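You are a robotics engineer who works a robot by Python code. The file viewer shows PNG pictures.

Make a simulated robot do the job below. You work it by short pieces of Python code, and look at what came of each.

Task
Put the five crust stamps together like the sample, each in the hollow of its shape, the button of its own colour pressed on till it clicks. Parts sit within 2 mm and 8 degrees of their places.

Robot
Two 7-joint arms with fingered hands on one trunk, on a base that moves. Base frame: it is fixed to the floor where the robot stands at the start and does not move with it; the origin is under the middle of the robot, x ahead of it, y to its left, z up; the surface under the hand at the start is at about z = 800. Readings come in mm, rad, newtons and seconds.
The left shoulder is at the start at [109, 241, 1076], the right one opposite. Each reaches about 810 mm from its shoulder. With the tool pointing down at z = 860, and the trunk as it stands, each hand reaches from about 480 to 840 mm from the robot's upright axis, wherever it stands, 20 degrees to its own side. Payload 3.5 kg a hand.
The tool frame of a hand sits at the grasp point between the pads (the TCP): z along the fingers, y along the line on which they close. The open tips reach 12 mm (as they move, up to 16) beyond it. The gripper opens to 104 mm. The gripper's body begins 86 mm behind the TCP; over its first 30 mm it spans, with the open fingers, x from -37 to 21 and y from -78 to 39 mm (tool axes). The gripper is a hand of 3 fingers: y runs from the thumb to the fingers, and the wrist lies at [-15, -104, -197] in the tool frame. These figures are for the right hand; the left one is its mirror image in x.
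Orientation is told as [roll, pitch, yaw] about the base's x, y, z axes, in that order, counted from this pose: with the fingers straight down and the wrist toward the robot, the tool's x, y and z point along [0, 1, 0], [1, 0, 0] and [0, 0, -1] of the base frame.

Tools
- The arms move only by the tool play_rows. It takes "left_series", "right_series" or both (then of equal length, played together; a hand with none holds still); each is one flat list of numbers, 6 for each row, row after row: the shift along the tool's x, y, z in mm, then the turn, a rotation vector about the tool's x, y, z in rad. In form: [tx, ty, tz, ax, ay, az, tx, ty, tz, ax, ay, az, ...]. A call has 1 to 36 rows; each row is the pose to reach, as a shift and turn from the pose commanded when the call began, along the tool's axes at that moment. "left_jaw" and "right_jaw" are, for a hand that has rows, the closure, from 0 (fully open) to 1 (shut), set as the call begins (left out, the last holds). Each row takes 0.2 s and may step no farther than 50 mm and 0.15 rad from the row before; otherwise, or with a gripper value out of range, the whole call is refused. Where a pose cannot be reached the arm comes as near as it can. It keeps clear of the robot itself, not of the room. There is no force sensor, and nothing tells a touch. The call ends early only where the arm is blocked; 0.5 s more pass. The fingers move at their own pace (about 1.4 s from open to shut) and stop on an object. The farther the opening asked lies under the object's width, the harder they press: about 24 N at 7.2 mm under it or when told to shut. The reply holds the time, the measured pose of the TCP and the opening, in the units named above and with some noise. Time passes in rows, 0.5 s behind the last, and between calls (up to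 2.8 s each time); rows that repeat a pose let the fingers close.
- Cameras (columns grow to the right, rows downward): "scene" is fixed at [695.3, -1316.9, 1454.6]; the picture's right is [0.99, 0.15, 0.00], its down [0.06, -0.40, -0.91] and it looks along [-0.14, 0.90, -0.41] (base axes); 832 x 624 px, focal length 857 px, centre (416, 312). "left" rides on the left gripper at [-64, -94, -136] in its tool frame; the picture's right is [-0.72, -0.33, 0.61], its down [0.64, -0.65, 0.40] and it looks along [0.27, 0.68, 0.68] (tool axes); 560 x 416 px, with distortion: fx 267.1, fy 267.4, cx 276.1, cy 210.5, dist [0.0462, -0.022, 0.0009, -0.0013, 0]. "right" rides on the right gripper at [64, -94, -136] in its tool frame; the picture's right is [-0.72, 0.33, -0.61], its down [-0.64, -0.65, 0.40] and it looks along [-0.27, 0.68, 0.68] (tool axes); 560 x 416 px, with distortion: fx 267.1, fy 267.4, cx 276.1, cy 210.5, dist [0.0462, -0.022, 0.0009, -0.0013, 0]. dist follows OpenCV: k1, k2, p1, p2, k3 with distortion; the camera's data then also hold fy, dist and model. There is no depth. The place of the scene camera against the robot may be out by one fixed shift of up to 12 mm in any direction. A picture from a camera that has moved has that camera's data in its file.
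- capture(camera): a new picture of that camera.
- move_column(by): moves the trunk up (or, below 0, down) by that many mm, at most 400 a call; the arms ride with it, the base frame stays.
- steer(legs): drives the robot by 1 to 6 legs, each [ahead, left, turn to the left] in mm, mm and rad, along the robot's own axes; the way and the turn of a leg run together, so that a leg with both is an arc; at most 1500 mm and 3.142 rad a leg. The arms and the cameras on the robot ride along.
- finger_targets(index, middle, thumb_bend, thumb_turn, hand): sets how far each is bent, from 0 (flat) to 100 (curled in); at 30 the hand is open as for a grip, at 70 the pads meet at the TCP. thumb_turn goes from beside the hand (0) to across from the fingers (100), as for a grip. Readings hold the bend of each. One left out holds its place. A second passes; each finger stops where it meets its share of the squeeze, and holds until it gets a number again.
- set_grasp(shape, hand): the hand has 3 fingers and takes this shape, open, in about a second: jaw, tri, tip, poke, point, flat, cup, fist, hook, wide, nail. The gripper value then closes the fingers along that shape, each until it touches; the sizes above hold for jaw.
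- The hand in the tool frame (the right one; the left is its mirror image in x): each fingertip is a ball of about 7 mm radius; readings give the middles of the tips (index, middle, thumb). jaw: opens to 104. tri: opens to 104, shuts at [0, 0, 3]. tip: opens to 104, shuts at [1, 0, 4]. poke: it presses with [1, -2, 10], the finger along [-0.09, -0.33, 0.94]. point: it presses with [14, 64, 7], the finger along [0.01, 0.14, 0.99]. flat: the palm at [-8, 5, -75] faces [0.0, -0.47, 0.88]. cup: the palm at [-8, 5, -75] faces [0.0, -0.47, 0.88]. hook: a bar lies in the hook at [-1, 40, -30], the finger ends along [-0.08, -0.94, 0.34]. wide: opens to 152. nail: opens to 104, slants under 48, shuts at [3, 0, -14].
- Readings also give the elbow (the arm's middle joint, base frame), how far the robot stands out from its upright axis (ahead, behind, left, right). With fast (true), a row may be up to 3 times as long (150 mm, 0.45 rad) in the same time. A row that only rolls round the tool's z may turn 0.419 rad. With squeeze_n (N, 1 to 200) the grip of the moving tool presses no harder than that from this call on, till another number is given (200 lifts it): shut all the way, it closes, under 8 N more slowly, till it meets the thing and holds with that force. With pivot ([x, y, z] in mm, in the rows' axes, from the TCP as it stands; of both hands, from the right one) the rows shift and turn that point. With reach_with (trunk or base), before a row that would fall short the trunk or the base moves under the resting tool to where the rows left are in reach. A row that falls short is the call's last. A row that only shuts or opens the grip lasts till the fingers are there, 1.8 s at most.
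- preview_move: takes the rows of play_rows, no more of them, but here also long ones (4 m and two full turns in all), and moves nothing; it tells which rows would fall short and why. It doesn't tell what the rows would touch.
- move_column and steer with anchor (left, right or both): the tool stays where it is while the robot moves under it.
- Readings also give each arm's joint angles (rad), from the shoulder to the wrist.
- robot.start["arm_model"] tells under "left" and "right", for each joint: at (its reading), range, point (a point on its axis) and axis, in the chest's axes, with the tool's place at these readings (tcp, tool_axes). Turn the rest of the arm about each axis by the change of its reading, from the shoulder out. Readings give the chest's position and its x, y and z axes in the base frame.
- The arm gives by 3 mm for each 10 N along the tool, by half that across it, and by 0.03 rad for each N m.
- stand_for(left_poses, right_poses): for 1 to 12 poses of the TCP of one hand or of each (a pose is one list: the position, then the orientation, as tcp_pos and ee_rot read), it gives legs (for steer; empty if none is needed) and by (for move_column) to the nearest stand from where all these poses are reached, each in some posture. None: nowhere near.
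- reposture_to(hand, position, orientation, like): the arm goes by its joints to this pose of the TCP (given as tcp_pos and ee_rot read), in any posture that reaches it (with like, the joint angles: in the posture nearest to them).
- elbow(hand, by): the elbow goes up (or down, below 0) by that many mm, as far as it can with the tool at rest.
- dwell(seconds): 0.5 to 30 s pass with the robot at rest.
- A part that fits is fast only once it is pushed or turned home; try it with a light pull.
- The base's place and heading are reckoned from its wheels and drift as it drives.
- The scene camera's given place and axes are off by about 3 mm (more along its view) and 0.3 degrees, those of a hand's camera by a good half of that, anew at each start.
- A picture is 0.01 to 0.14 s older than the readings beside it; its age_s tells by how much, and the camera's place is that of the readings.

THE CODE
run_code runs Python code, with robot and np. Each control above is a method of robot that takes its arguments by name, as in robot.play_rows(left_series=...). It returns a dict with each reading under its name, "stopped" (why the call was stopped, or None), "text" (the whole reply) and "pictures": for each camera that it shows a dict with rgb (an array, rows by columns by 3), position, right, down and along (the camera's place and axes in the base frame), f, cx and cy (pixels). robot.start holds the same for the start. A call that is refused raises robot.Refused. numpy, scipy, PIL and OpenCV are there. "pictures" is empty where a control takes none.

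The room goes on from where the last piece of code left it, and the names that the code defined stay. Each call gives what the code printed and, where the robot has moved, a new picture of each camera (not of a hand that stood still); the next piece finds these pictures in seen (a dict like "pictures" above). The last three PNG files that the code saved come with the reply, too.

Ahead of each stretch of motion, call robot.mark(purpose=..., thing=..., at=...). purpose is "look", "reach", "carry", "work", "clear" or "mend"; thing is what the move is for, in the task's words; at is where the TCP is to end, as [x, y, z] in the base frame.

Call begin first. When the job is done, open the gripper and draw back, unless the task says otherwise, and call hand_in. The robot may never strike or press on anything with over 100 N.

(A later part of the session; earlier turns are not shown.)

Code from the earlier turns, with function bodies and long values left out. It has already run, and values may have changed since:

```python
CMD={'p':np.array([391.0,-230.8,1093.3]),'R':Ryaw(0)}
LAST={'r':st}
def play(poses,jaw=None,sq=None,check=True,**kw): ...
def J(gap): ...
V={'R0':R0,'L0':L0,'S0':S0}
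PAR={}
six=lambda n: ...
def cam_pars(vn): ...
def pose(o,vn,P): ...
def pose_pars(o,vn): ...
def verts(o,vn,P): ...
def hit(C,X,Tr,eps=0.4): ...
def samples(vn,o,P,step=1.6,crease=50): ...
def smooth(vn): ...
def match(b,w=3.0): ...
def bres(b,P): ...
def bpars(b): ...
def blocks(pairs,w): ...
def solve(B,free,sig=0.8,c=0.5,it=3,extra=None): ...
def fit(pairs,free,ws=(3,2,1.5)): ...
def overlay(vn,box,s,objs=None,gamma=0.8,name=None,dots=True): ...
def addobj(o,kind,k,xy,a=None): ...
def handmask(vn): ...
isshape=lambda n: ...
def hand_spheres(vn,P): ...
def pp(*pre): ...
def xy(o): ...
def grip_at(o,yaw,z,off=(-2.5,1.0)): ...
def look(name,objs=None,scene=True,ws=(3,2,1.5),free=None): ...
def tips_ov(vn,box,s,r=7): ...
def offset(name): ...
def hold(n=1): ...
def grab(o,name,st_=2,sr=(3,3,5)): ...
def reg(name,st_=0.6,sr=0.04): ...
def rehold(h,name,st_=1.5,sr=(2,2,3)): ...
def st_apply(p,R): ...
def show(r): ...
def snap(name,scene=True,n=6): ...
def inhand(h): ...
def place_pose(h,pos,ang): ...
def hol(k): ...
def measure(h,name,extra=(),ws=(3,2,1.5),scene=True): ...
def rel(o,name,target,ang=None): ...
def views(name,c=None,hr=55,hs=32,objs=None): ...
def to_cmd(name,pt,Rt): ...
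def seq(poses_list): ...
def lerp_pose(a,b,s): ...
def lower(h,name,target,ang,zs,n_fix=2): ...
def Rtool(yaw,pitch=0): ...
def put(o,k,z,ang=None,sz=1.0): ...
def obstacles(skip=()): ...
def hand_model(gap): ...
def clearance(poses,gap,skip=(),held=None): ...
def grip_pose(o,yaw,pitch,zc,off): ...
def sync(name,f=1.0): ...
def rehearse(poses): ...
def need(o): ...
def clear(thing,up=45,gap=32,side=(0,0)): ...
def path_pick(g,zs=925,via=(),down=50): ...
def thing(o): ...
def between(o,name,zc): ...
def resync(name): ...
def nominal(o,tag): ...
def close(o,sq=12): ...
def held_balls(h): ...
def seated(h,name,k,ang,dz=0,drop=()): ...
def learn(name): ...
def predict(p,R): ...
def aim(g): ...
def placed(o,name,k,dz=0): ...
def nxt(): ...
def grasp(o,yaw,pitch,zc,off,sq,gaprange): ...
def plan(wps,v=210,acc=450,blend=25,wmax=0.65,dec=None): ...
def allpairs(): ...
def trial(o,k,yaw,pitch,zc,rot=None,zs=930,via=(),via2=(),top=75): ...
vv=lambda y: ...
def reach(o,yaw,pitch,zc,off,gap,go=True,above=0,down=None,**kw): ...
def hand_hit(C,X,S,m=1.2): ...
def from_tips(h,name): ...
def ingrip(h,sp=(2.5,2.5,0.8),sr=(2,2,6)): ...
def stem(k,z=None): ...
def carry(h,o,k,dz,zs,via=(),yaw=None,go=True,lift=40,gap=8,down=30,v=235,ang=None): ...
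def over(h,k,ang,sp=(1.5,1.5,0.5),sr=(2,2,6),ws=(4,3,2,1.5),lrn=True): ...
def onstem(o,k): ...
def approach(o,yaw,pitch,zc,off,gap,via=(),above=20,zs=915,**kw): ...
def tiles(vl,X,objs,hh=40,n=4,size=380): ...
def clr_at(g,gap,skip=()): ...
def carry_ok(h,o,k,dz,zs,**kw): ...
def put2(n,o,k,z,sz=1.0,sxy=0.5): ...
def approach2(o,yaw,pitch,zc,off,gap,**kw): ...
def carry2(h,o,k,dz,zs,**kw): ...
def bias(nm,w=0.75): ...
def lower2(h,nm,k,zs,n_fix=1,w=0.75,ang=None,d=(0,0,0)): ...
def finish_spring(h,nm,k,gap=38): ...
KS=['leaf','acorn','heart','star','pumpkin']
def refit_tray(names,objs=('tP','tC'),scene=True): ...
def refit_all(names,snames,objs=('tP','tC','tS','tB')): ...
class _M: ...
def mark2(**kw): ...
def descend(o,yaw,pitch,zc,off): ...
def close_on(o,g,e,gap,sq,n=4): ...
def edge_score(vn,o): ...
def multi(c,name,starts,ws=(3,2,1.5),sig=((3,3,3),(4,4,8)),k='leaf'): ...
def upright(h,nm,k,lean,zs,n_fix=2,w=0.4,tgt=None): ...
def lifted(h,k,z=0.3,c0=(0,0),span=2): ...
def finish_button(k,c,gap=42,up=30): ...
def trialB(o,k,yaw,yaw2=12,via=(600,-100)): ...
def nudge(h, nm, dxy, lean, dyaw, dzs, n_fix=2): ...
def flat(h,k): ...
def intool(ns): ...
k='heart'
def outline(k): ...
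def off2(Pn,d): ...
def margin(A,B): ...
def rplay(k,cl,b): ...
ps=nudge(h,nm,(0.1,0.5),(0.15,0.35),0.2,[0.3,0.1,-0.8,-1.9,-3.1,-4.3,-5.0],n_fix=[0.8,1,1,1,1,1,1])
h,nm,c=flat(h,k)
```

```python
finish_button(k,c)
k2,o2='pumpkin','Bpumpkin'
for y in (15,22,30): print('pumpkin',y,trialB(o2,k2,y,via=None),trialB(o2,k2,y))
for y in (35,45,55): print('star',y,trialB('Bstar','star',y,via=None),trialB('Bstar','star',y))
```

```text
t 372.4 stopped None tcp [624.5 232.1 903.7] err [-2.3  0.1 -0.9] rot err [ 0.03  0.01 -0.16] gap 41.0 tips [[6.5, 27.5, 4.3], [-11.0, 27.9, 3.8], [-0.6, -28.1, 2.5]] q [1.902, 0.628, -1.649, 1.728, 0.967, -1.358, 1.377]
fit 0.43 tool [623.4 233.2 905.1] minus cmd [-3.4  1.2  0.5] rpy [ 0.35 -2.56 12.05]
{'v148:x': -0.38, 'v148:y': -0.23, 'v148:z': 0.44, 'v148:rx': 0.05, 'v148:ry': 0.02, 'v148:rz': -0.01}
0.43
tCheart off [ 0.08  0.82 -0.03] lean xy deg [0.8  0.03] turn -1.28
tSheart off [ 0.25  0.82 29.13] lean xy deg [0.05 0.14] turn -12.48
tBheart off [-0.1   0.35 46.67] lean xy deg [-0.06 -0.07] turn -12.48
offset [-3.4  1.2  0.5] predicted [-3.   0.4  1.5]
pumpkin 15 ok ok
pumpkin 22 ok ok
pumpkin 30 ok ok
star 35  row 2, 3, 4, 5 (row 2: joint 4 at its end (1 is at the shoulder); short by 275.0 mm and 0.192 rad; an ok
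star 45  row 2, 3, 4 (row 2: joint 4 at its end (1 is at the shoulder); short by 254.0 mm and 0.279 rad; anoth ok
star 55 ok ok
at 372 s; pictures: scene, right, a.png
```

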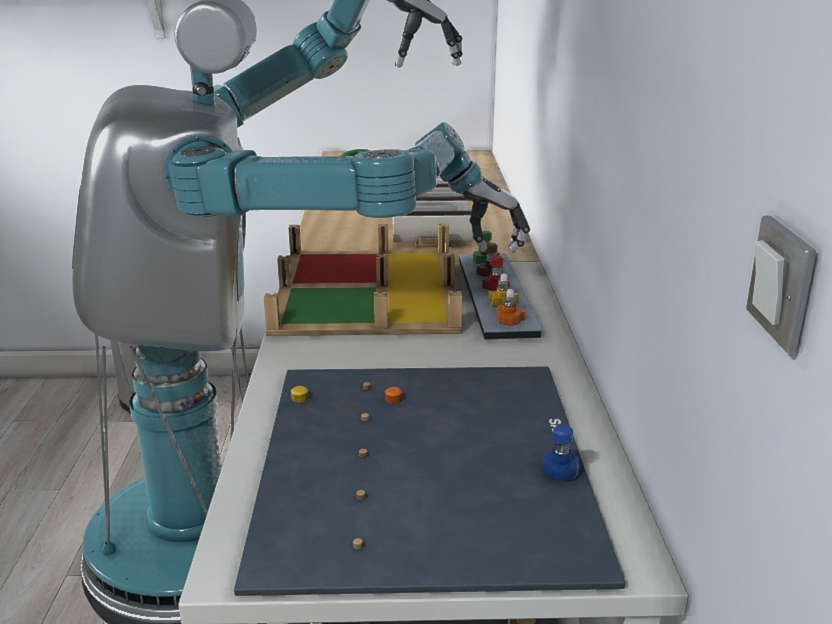

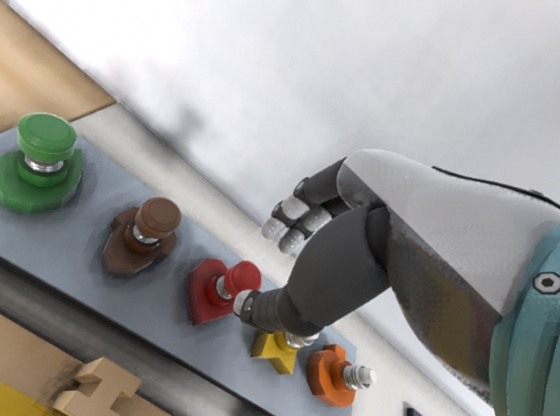

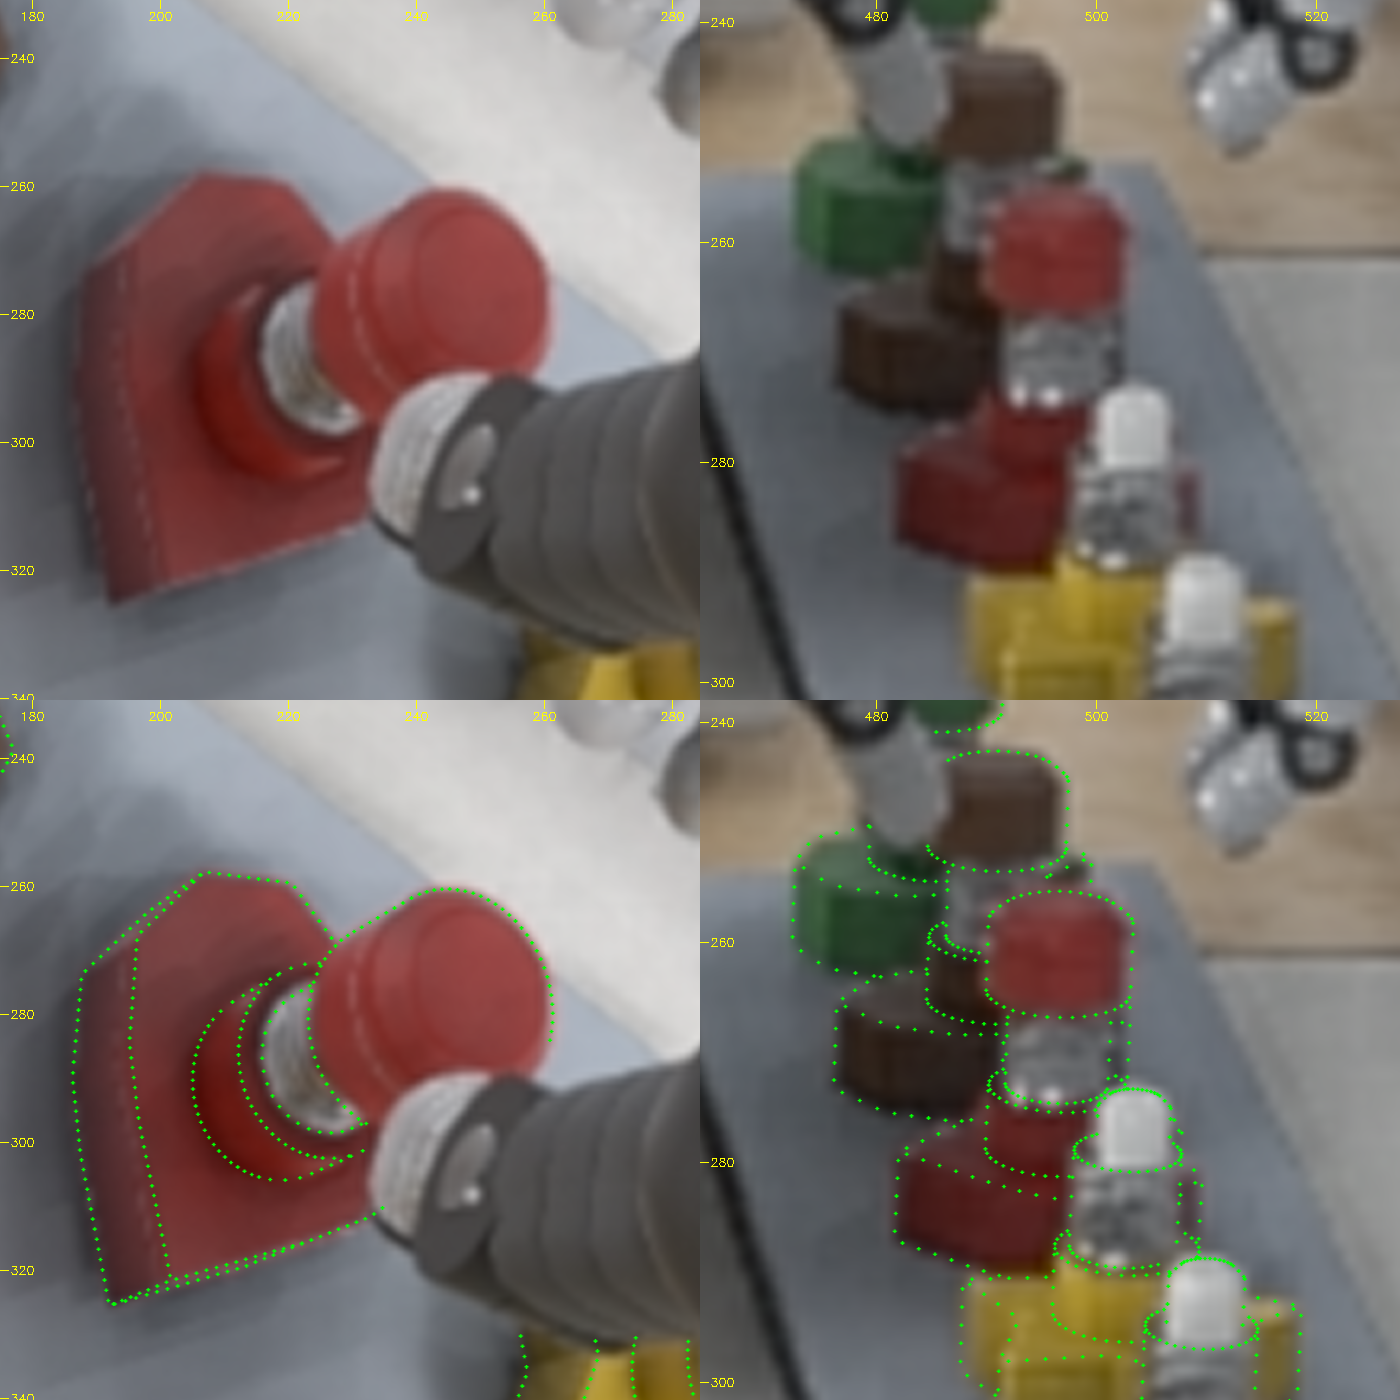

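```python
k='star';o='Bstar'
for y,via in ((55,()),(50,[((560,-80,915),Rtool(35,-2))]),(50,[((600,-100,915),Rtool(31,-2))])):
    try:
        print(y,via and via[0][0]);r=reach(o,y,-2,9.0,(-0.7,0),42,go=False,above=20,zs=915,via=via)
    except Exception as ex: print('ERR',str(ex)[:200])
print(CMD['p'])
```

```text
55 ()
20 [('Bstar', 14), ('tBheart', 18), ('frame', 25), ('tPheart', 26)]
every row is in reach
50 (560, -80, 915)
21 [('Bstar', 14), ('tBheart', 18), ('frame', 25), ('tPheart', 26)]
every row is in reach
50 (600, -100, 915)
22 [('Bstar', 14), ('tBheart', 18), ('frame', 25), ('tPheart', 26)]
every row is in reach
[626.72888932 232.05407422 904.58611779]
at 372 s; pictures: scene
```

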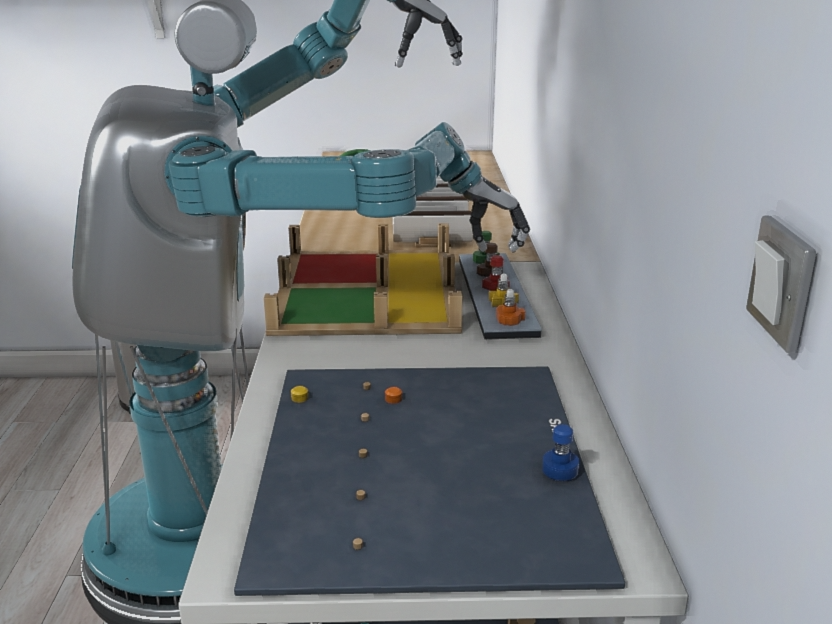

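```python
r=approach(o,52,-2,9.0,(-0.7,0),42,above=20,zs=917,via=[((545,-70,917),Rtool(36,-2))])
```

```text
21 [('Bstar', 14), ('tBheart', 18), ('tPheart', 26), ('frame', 27)]
t 376.9 stopped None tcp [ 359.9 -228.   840.6] err [-4.3  0.6 -1.1] rot err [ 0.14  0.02 -0.03] gap 41.0 tips [[6.5, 27.5, 4.3], [-11.0, 27.9, 3.8], [-0.6, -28.1, 2.5]] q [1.845, 2.552, -1.754, 2.187, 2.039, -1.049, -1.056]
fit 0.39 tool [ 359.2 -227.7  841.5] minus cmd [-5.   0.9 -0.2] rpy [ 0.03 -2.07 51.96]
{'v149:x': 0.57, 'v149:y': 0.34, 'v149:z': 0.66, 'v149:rx': 0.01, 'v149:ry': -0.0, 'v149:rz': 0.02}
moved [-0.    0.01]
{'Bstar:x': 360.22, 'Bstar:y': -228.63}
at 377 s; pictures: scene, right, a.png
```

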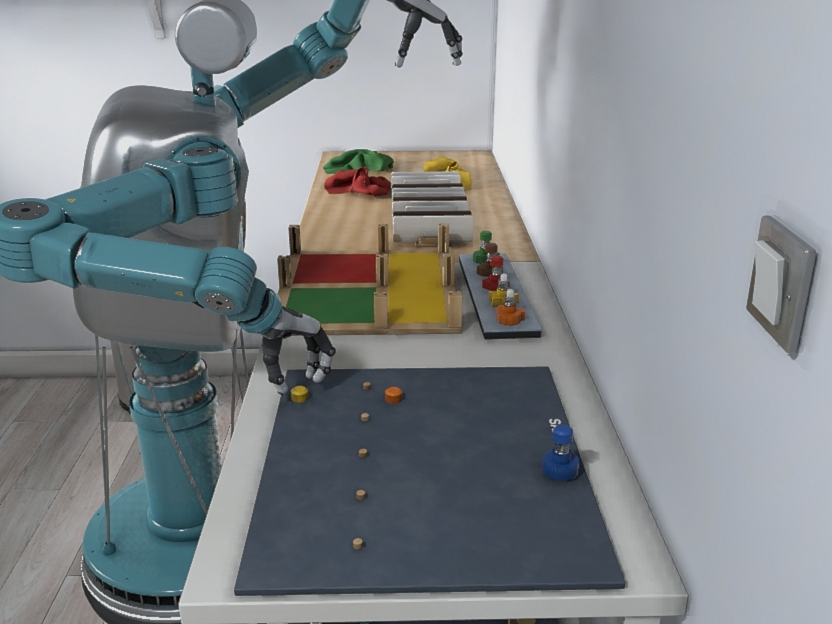

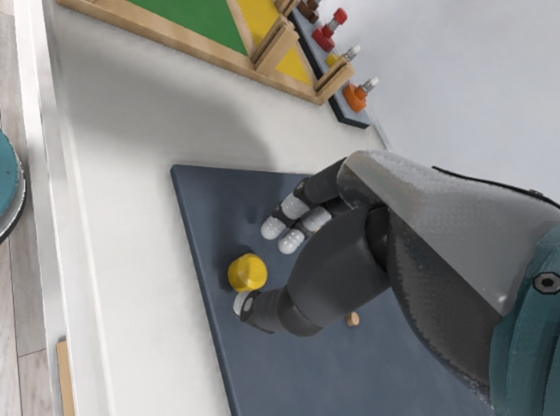

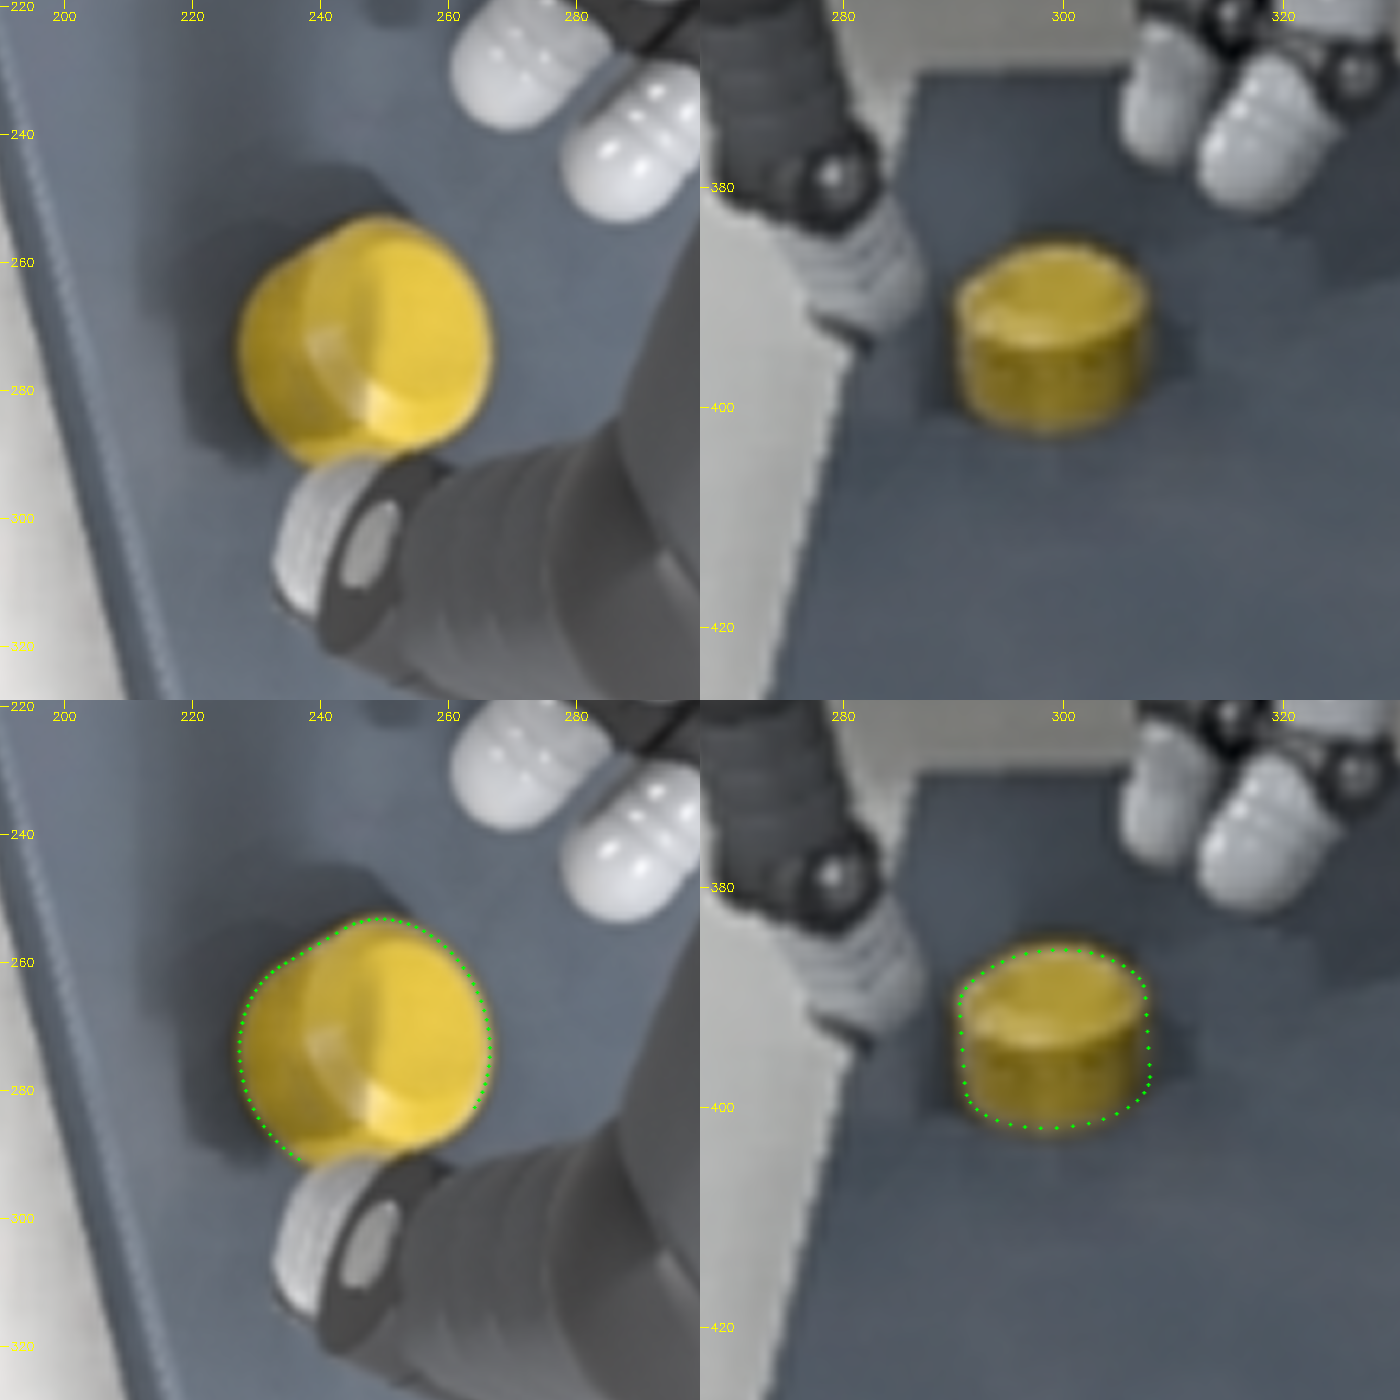

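```python
g,e=descend(o,52,-2,9.0,(-0.9,-0.5))
```

```text
offset [-5.   0.9 -0.2] predicted [-4.6  0.3  1.3]
t 378.1 stopped None tcp [ 362.5 -227.8  822.6] err [-2.1  0.7 -0.2] rot err [-0.03  0.08 -0.09] gap 40.9 tips [[6.5, 27.5, 4.3], [-11.0, 27.9, 3.8], [-0.2, -27.8, 3.0]] q [1.859, 2.536, -1.82, 2.171, 2.007, -1.009, -1.075]
fit 0.41 tool [ 361.2 -227.7  823.7] minus cmd [-3.4  0.8  1. ] rpy [-0.04 -1.95 52.  ]
{'v150:x': 0.3, 'v150:y': -0.69, 'v150:z': -0.01, 'v150:rx': 0.01, 'v150:ry': 0.0, 'v150:rz': -0.0}
offset [-3.4  0.8  1. ] predicted [-4.8  0.5  0.8]
Bstar in tool [ 0.2  -1.48  3.92]
to correct [-1.46 -0.08 -0.66]
at 378 s; pictures: scene, right, a.png
```

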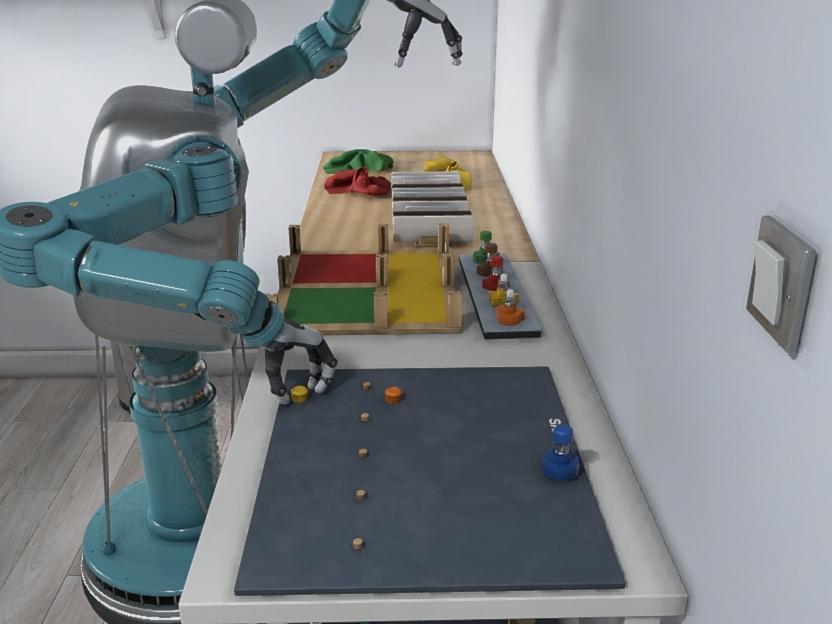

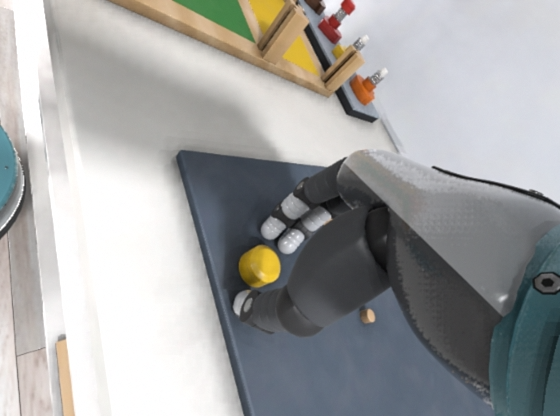

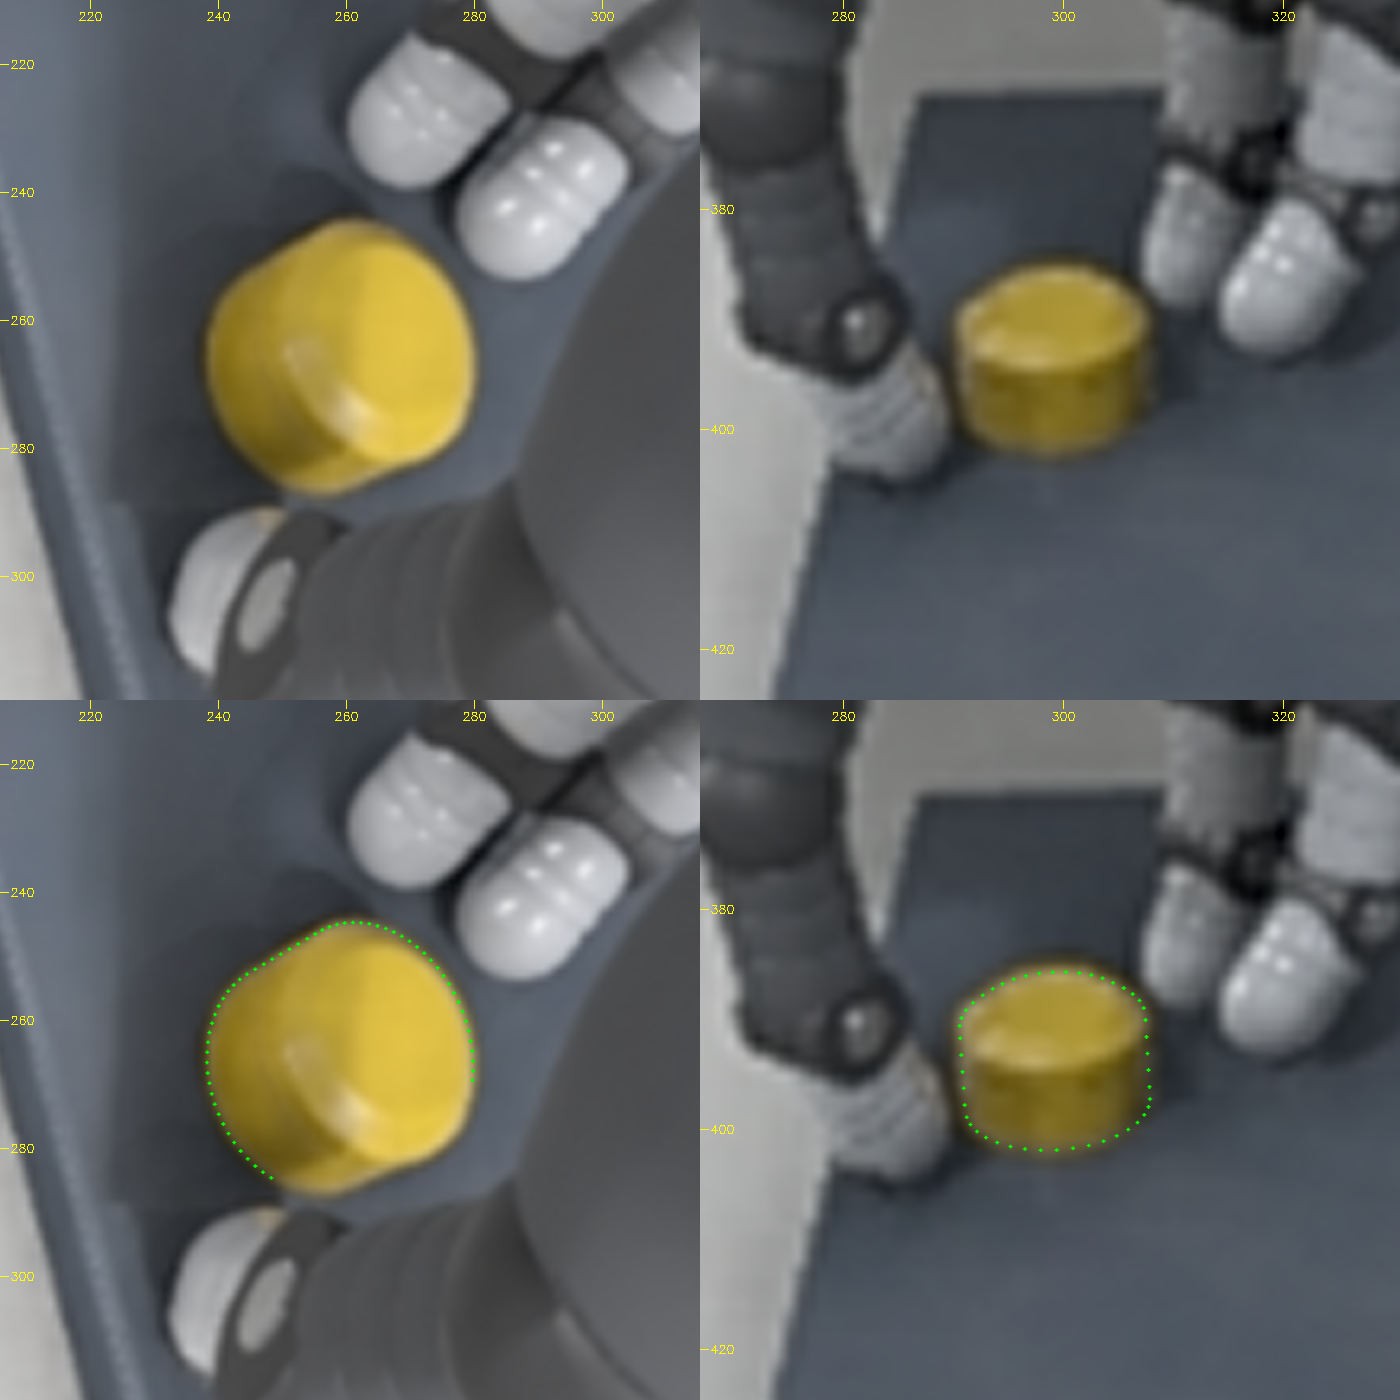

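```python
h=close_on(o,g,e*[0.85,1,0.8],16,8,n=3)
h=ingrip(h,sr=(2,2,0))
for via in ((),[((545,-70,914),Rtool(34,-2))]):
    try: carry(h,o,k,61.5,916,gap=20,yaw=12,down=20,sq=6,pre=(0.5,1.5),via=via,go=False)
    except Exception as ex: print('ERR',str(ex)[:200])
```

```text
t 379.2 stopped None tcp [ 359.6 -228.8  822.9] err [-3.8 -0.2  0.6] rot err [-0.03  0.08 -0.09] gap 20.8 tips [[6.5, 18.5, 4.1], [-10.3, 15.6, 4.7], [0.5, -17.3, 1.3]] q [1.859, 2.541, -1.822, 2.171, 2.007, -1.011, -1.079]
fit 0.47 tool [ 359.7 -228.   822.9] minus cmd [-3.7  0.6  0.7] rpy [-0.04 -2.   51.97]
{'v151:x': 0.33, 'v151:y': 0.08, 'v151:z': 0.49, 'v151:rx': 0.01, 'v151:ry': 0.0, 'v151:rz': -0.01}
axis from tips [0.5 1. ]
{'hBstar151:x': -0.61, 'hBstar151:y': -0.88, 'hBstar151:z': -12.07, 'hBstar151:rx': 0.88, 'hBstar151:ry': 3.17, 'hBstar151:rz': -52.0}
fit 0.42 sd [0.38, 0.24, 0.42, 1.39, 1.52, 0.0]
22 place yaw 12 [('frame', 24), ('tPpumpkin', 42), ('tSpumpkin', 48), ('tBheart', 50)]
every row is in reach
22 place yaw 12 [('frame', 24), ('tPpumpkin', 35), ('tSpumpkin', 43), ('tBheart', 50)]
every row is in reach
at 379 s; pictures: scene, right, a.png
```

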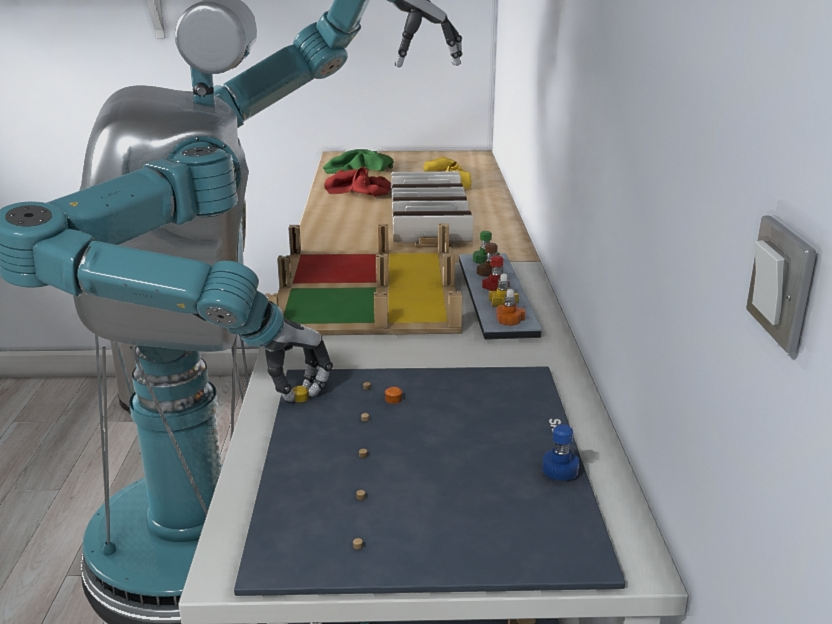

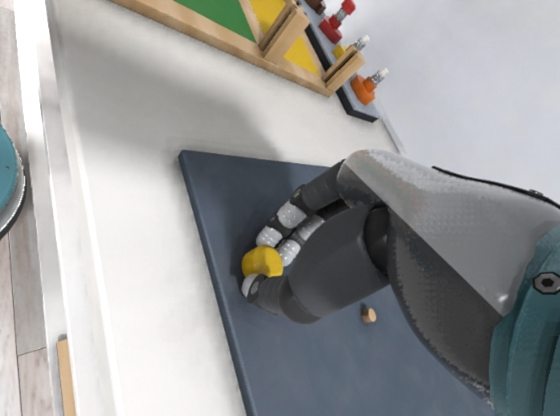

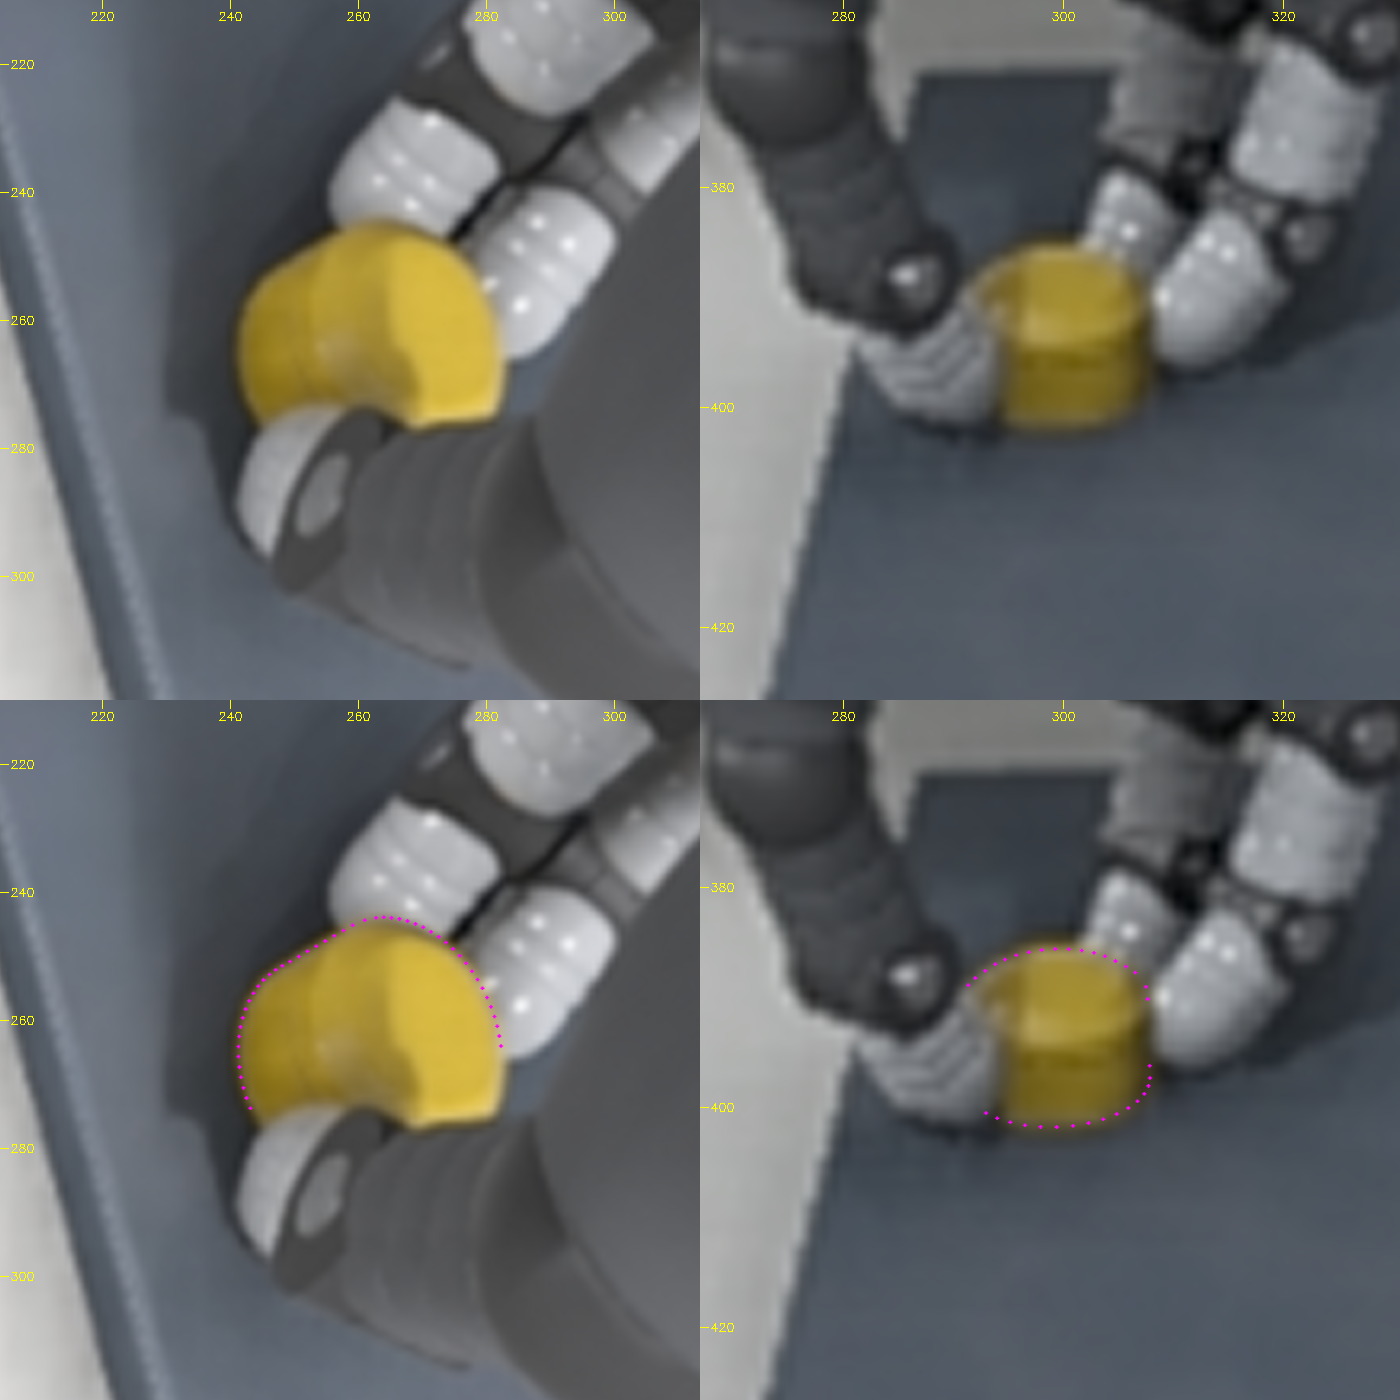

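```python
PAR[h+':rx']=0.0;PAR[h+':ry']=2.2
carry_ok(h,o,k,61.5,917,gap=20,yaw=12,down=20,sq=6,pre=(0.5,1.5),via=[((530,-70,917),Rtool(35,-2))])
assert LAST['r']['right_finger_gap']>12
h,nm=over(h,k,None,sp=(1.5,1.5,0.7),sr=(2,2,0))
for o_ in ('tP','tC','tS'): rel(o_+k,nm,hol(k),PAR['tray:a'])
```

```text
22 place yaw 12 [('frame', 25), ('tPpumpkin', 36), ('tSpumpkin', 44), ('tBheart', 50)]
t 383.9 stopped None tcp [640.1 156.  892. ] err [-3.2 -1.   1.4] rot err [ 0.16  0.24 -0.3 ] gap 19.0 tips [[5.6, 16.7, 4.4], [-10.3, 15.6, 4.7], [0.1, -18.0, 2.3]] q [1.534, 0.822, -1.201, 1.831, 0.81, -1.475, 1.121]
{'hBstar152:x': -0.95, 'hBstar152:y': -1.62, 'hBstar152:z': -12.25, 'hBstar152:rx': 0.19, 'hBstar152:ry': 2.59, 'hBstar152:rz': -52.0}
fit 0.37 sd [0.35, 0.26, 0.37, 1.48, 1.68, 0.0]
hBstar152 off [-0.34 -1.26 61.04] lean xy deg [ 0.39 -0.27] turn None
offset [-3.2 -0.1  1.1] predicted [-3.   0.4  1.4]
tPstar off [ 0.98 -0.11 -3.87] lean xy deg [-0.11  0.07] turn -0.58
tCstar off [ 0.86 -0.18  0.64] lean xy deg [-0.37 -0.12] turn 1.43
tSstar off [-0.06 -0.27 29.41] lean xy deg [0.58 0.13] turn -12.48
at 384 s; pictures: scene, right, a.png
```

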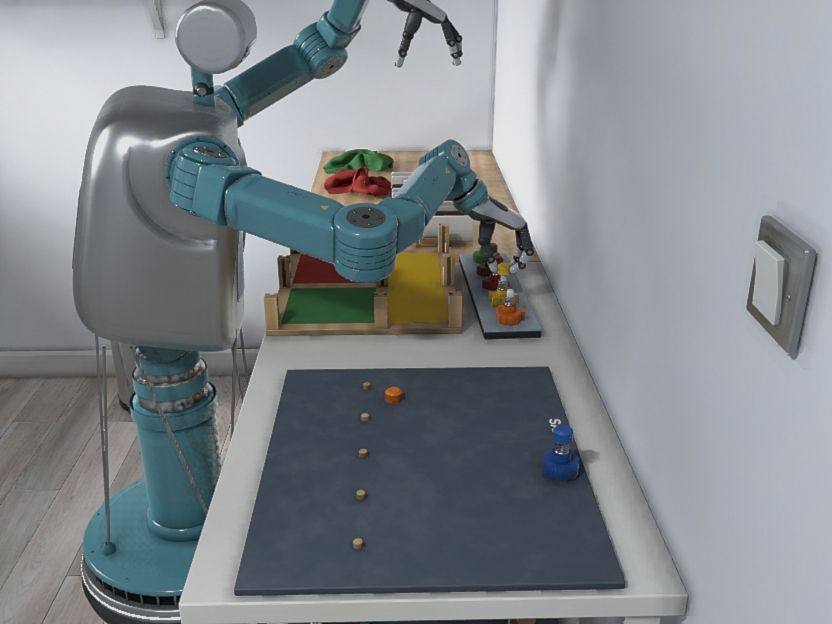

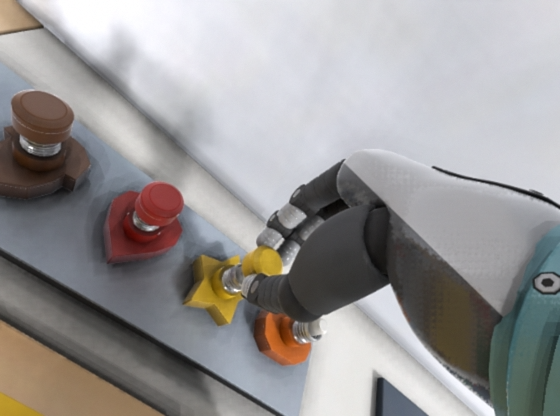

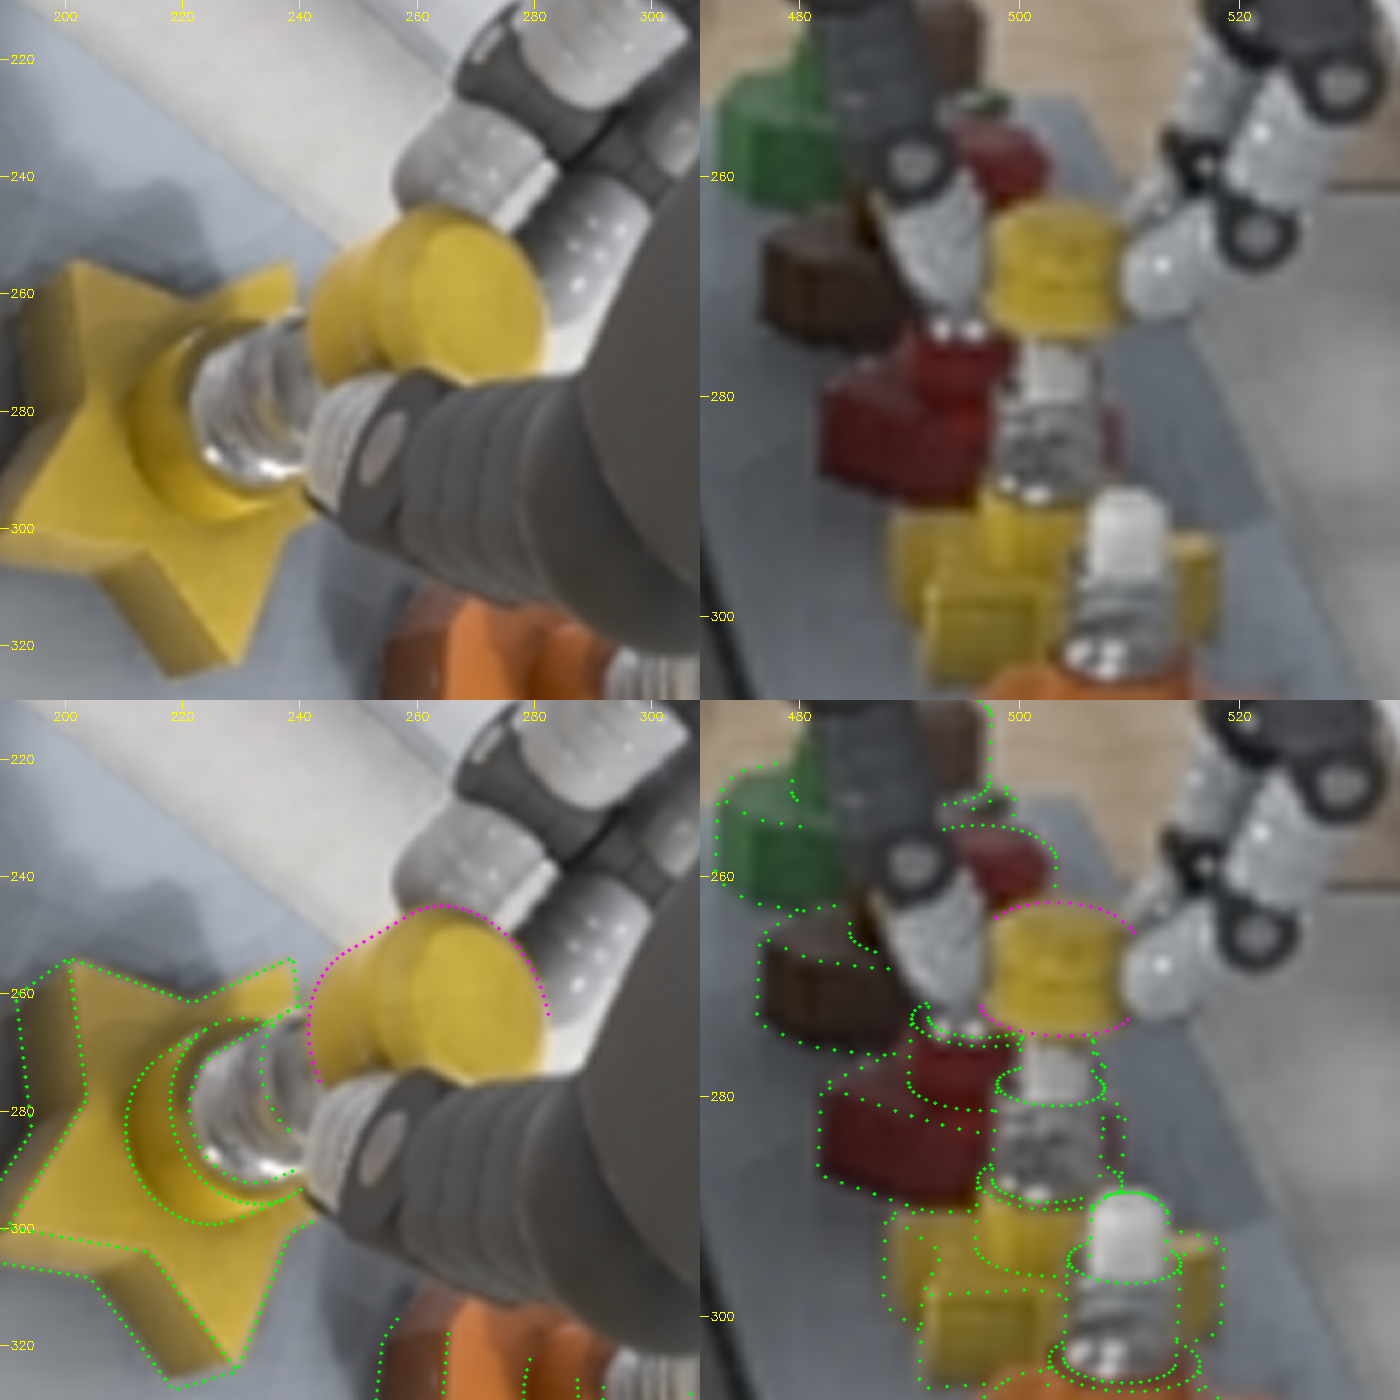

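```python
r=LAST['r'];print(r['right_elbow'],V['R143']['read']['right_elbow'],r["right joints allow a turn about the tool's z of"])
print([ (j['range']) for j in robot.start['arm_model']['right']['joints']] if 'joints' in robot.start['arm_model']['right'] else str(robot.start['arm_model']['right'])[:1200])
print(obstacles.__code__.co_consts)
```

```text
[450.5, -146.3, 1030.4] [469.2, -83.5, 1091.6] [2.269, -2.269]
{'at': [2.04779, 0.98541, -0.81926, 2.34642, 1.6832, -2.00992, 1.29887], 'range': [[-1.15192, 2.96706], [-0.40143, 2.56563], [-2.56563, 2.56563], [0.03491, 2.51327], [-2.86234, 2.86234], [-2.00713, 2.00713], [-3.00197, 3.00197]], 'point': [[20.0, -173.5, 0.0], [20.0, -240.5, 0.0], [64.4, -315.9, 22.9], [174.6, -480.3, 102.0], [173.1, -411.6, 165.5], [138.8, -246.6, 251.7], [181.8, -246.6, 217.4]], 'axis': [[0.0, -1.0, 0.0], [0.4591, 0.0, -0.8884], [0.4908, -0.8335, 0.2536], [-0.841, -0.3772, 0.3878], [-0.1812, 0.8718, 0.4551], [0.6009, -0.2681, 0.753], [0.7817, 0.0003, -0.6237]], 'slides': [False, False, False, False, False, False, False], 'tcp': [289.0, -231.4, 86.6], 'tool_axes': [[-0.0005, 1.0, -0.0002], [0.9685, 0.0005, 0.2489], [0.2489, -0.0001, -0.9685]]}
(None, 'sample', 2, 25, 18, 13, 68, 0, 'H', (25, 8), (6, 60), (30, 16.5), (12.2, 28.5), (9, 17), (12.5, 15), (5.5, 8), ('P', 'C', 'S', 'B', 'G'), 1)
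at 384 s; pictures: none, as the robot has not moved
```

```python
PAR[h+':ry']=2.2;PAR[h+':rx']=0.0
ps=lower2(h,nm,k,[59.7,57.7,55.5,53,50],n_fix=1,w=0.4)
print(CMD['p'].round(2),[p.round(2).tolist() for p,R in ps],bias(nm,0.4))
robot.mark(purpose='carry',thing='star button',at=ps[-1][0].round(1).tolist())
r=play(ps)
h,nm=over(h,k,None,sp=(1,1,1.5),sr=(2,2,0))
```

```text
[643.28 157.02 890.63] [[643.56, 158.13, 889.19], [643.56, 158.13, 887.19], [643.56, 158.13, 884.99], [643.56, 158.13, 882.49], [643.56, 158.13, 879.49]] [-0.0653167  -0.18945974 -0.09700356]
t 385.2 stopped None tcp [641.6 158.1 878.6] err [-2.   0.  -0.9] rot err [ 0.36  0.05 -0.19] gap 18.9 tips [[5.6, 16.7, 4.4], [-10.3, 15.6, 4.7], [0.1, -18.0, 2.3]] q [1.513, 0.817, -1.208, 1.824, 0.789, -1.457, 1.127]
{'hBstar153:x': -0.85, 'hBstar153:y': -1.56, 'hBstar153:z': -12.44, 'hBstar153:rx': 0.11, 'hBstar153:ry': 2.31, 'hBstar153:rz': -52.0}
fit 0.46 sd [0.41, 0.32, 0.47, 1.61, 1.66, 0.0]
hBstar153 off [ 1.03  0.35 49.72] lean xy deg [ 0.07 -0.11] turn None
offset [-2.2  0.4  1.1] predicted [-3.   0.4  1.4]
at 385 s; pictures: scene, right, a.png
```

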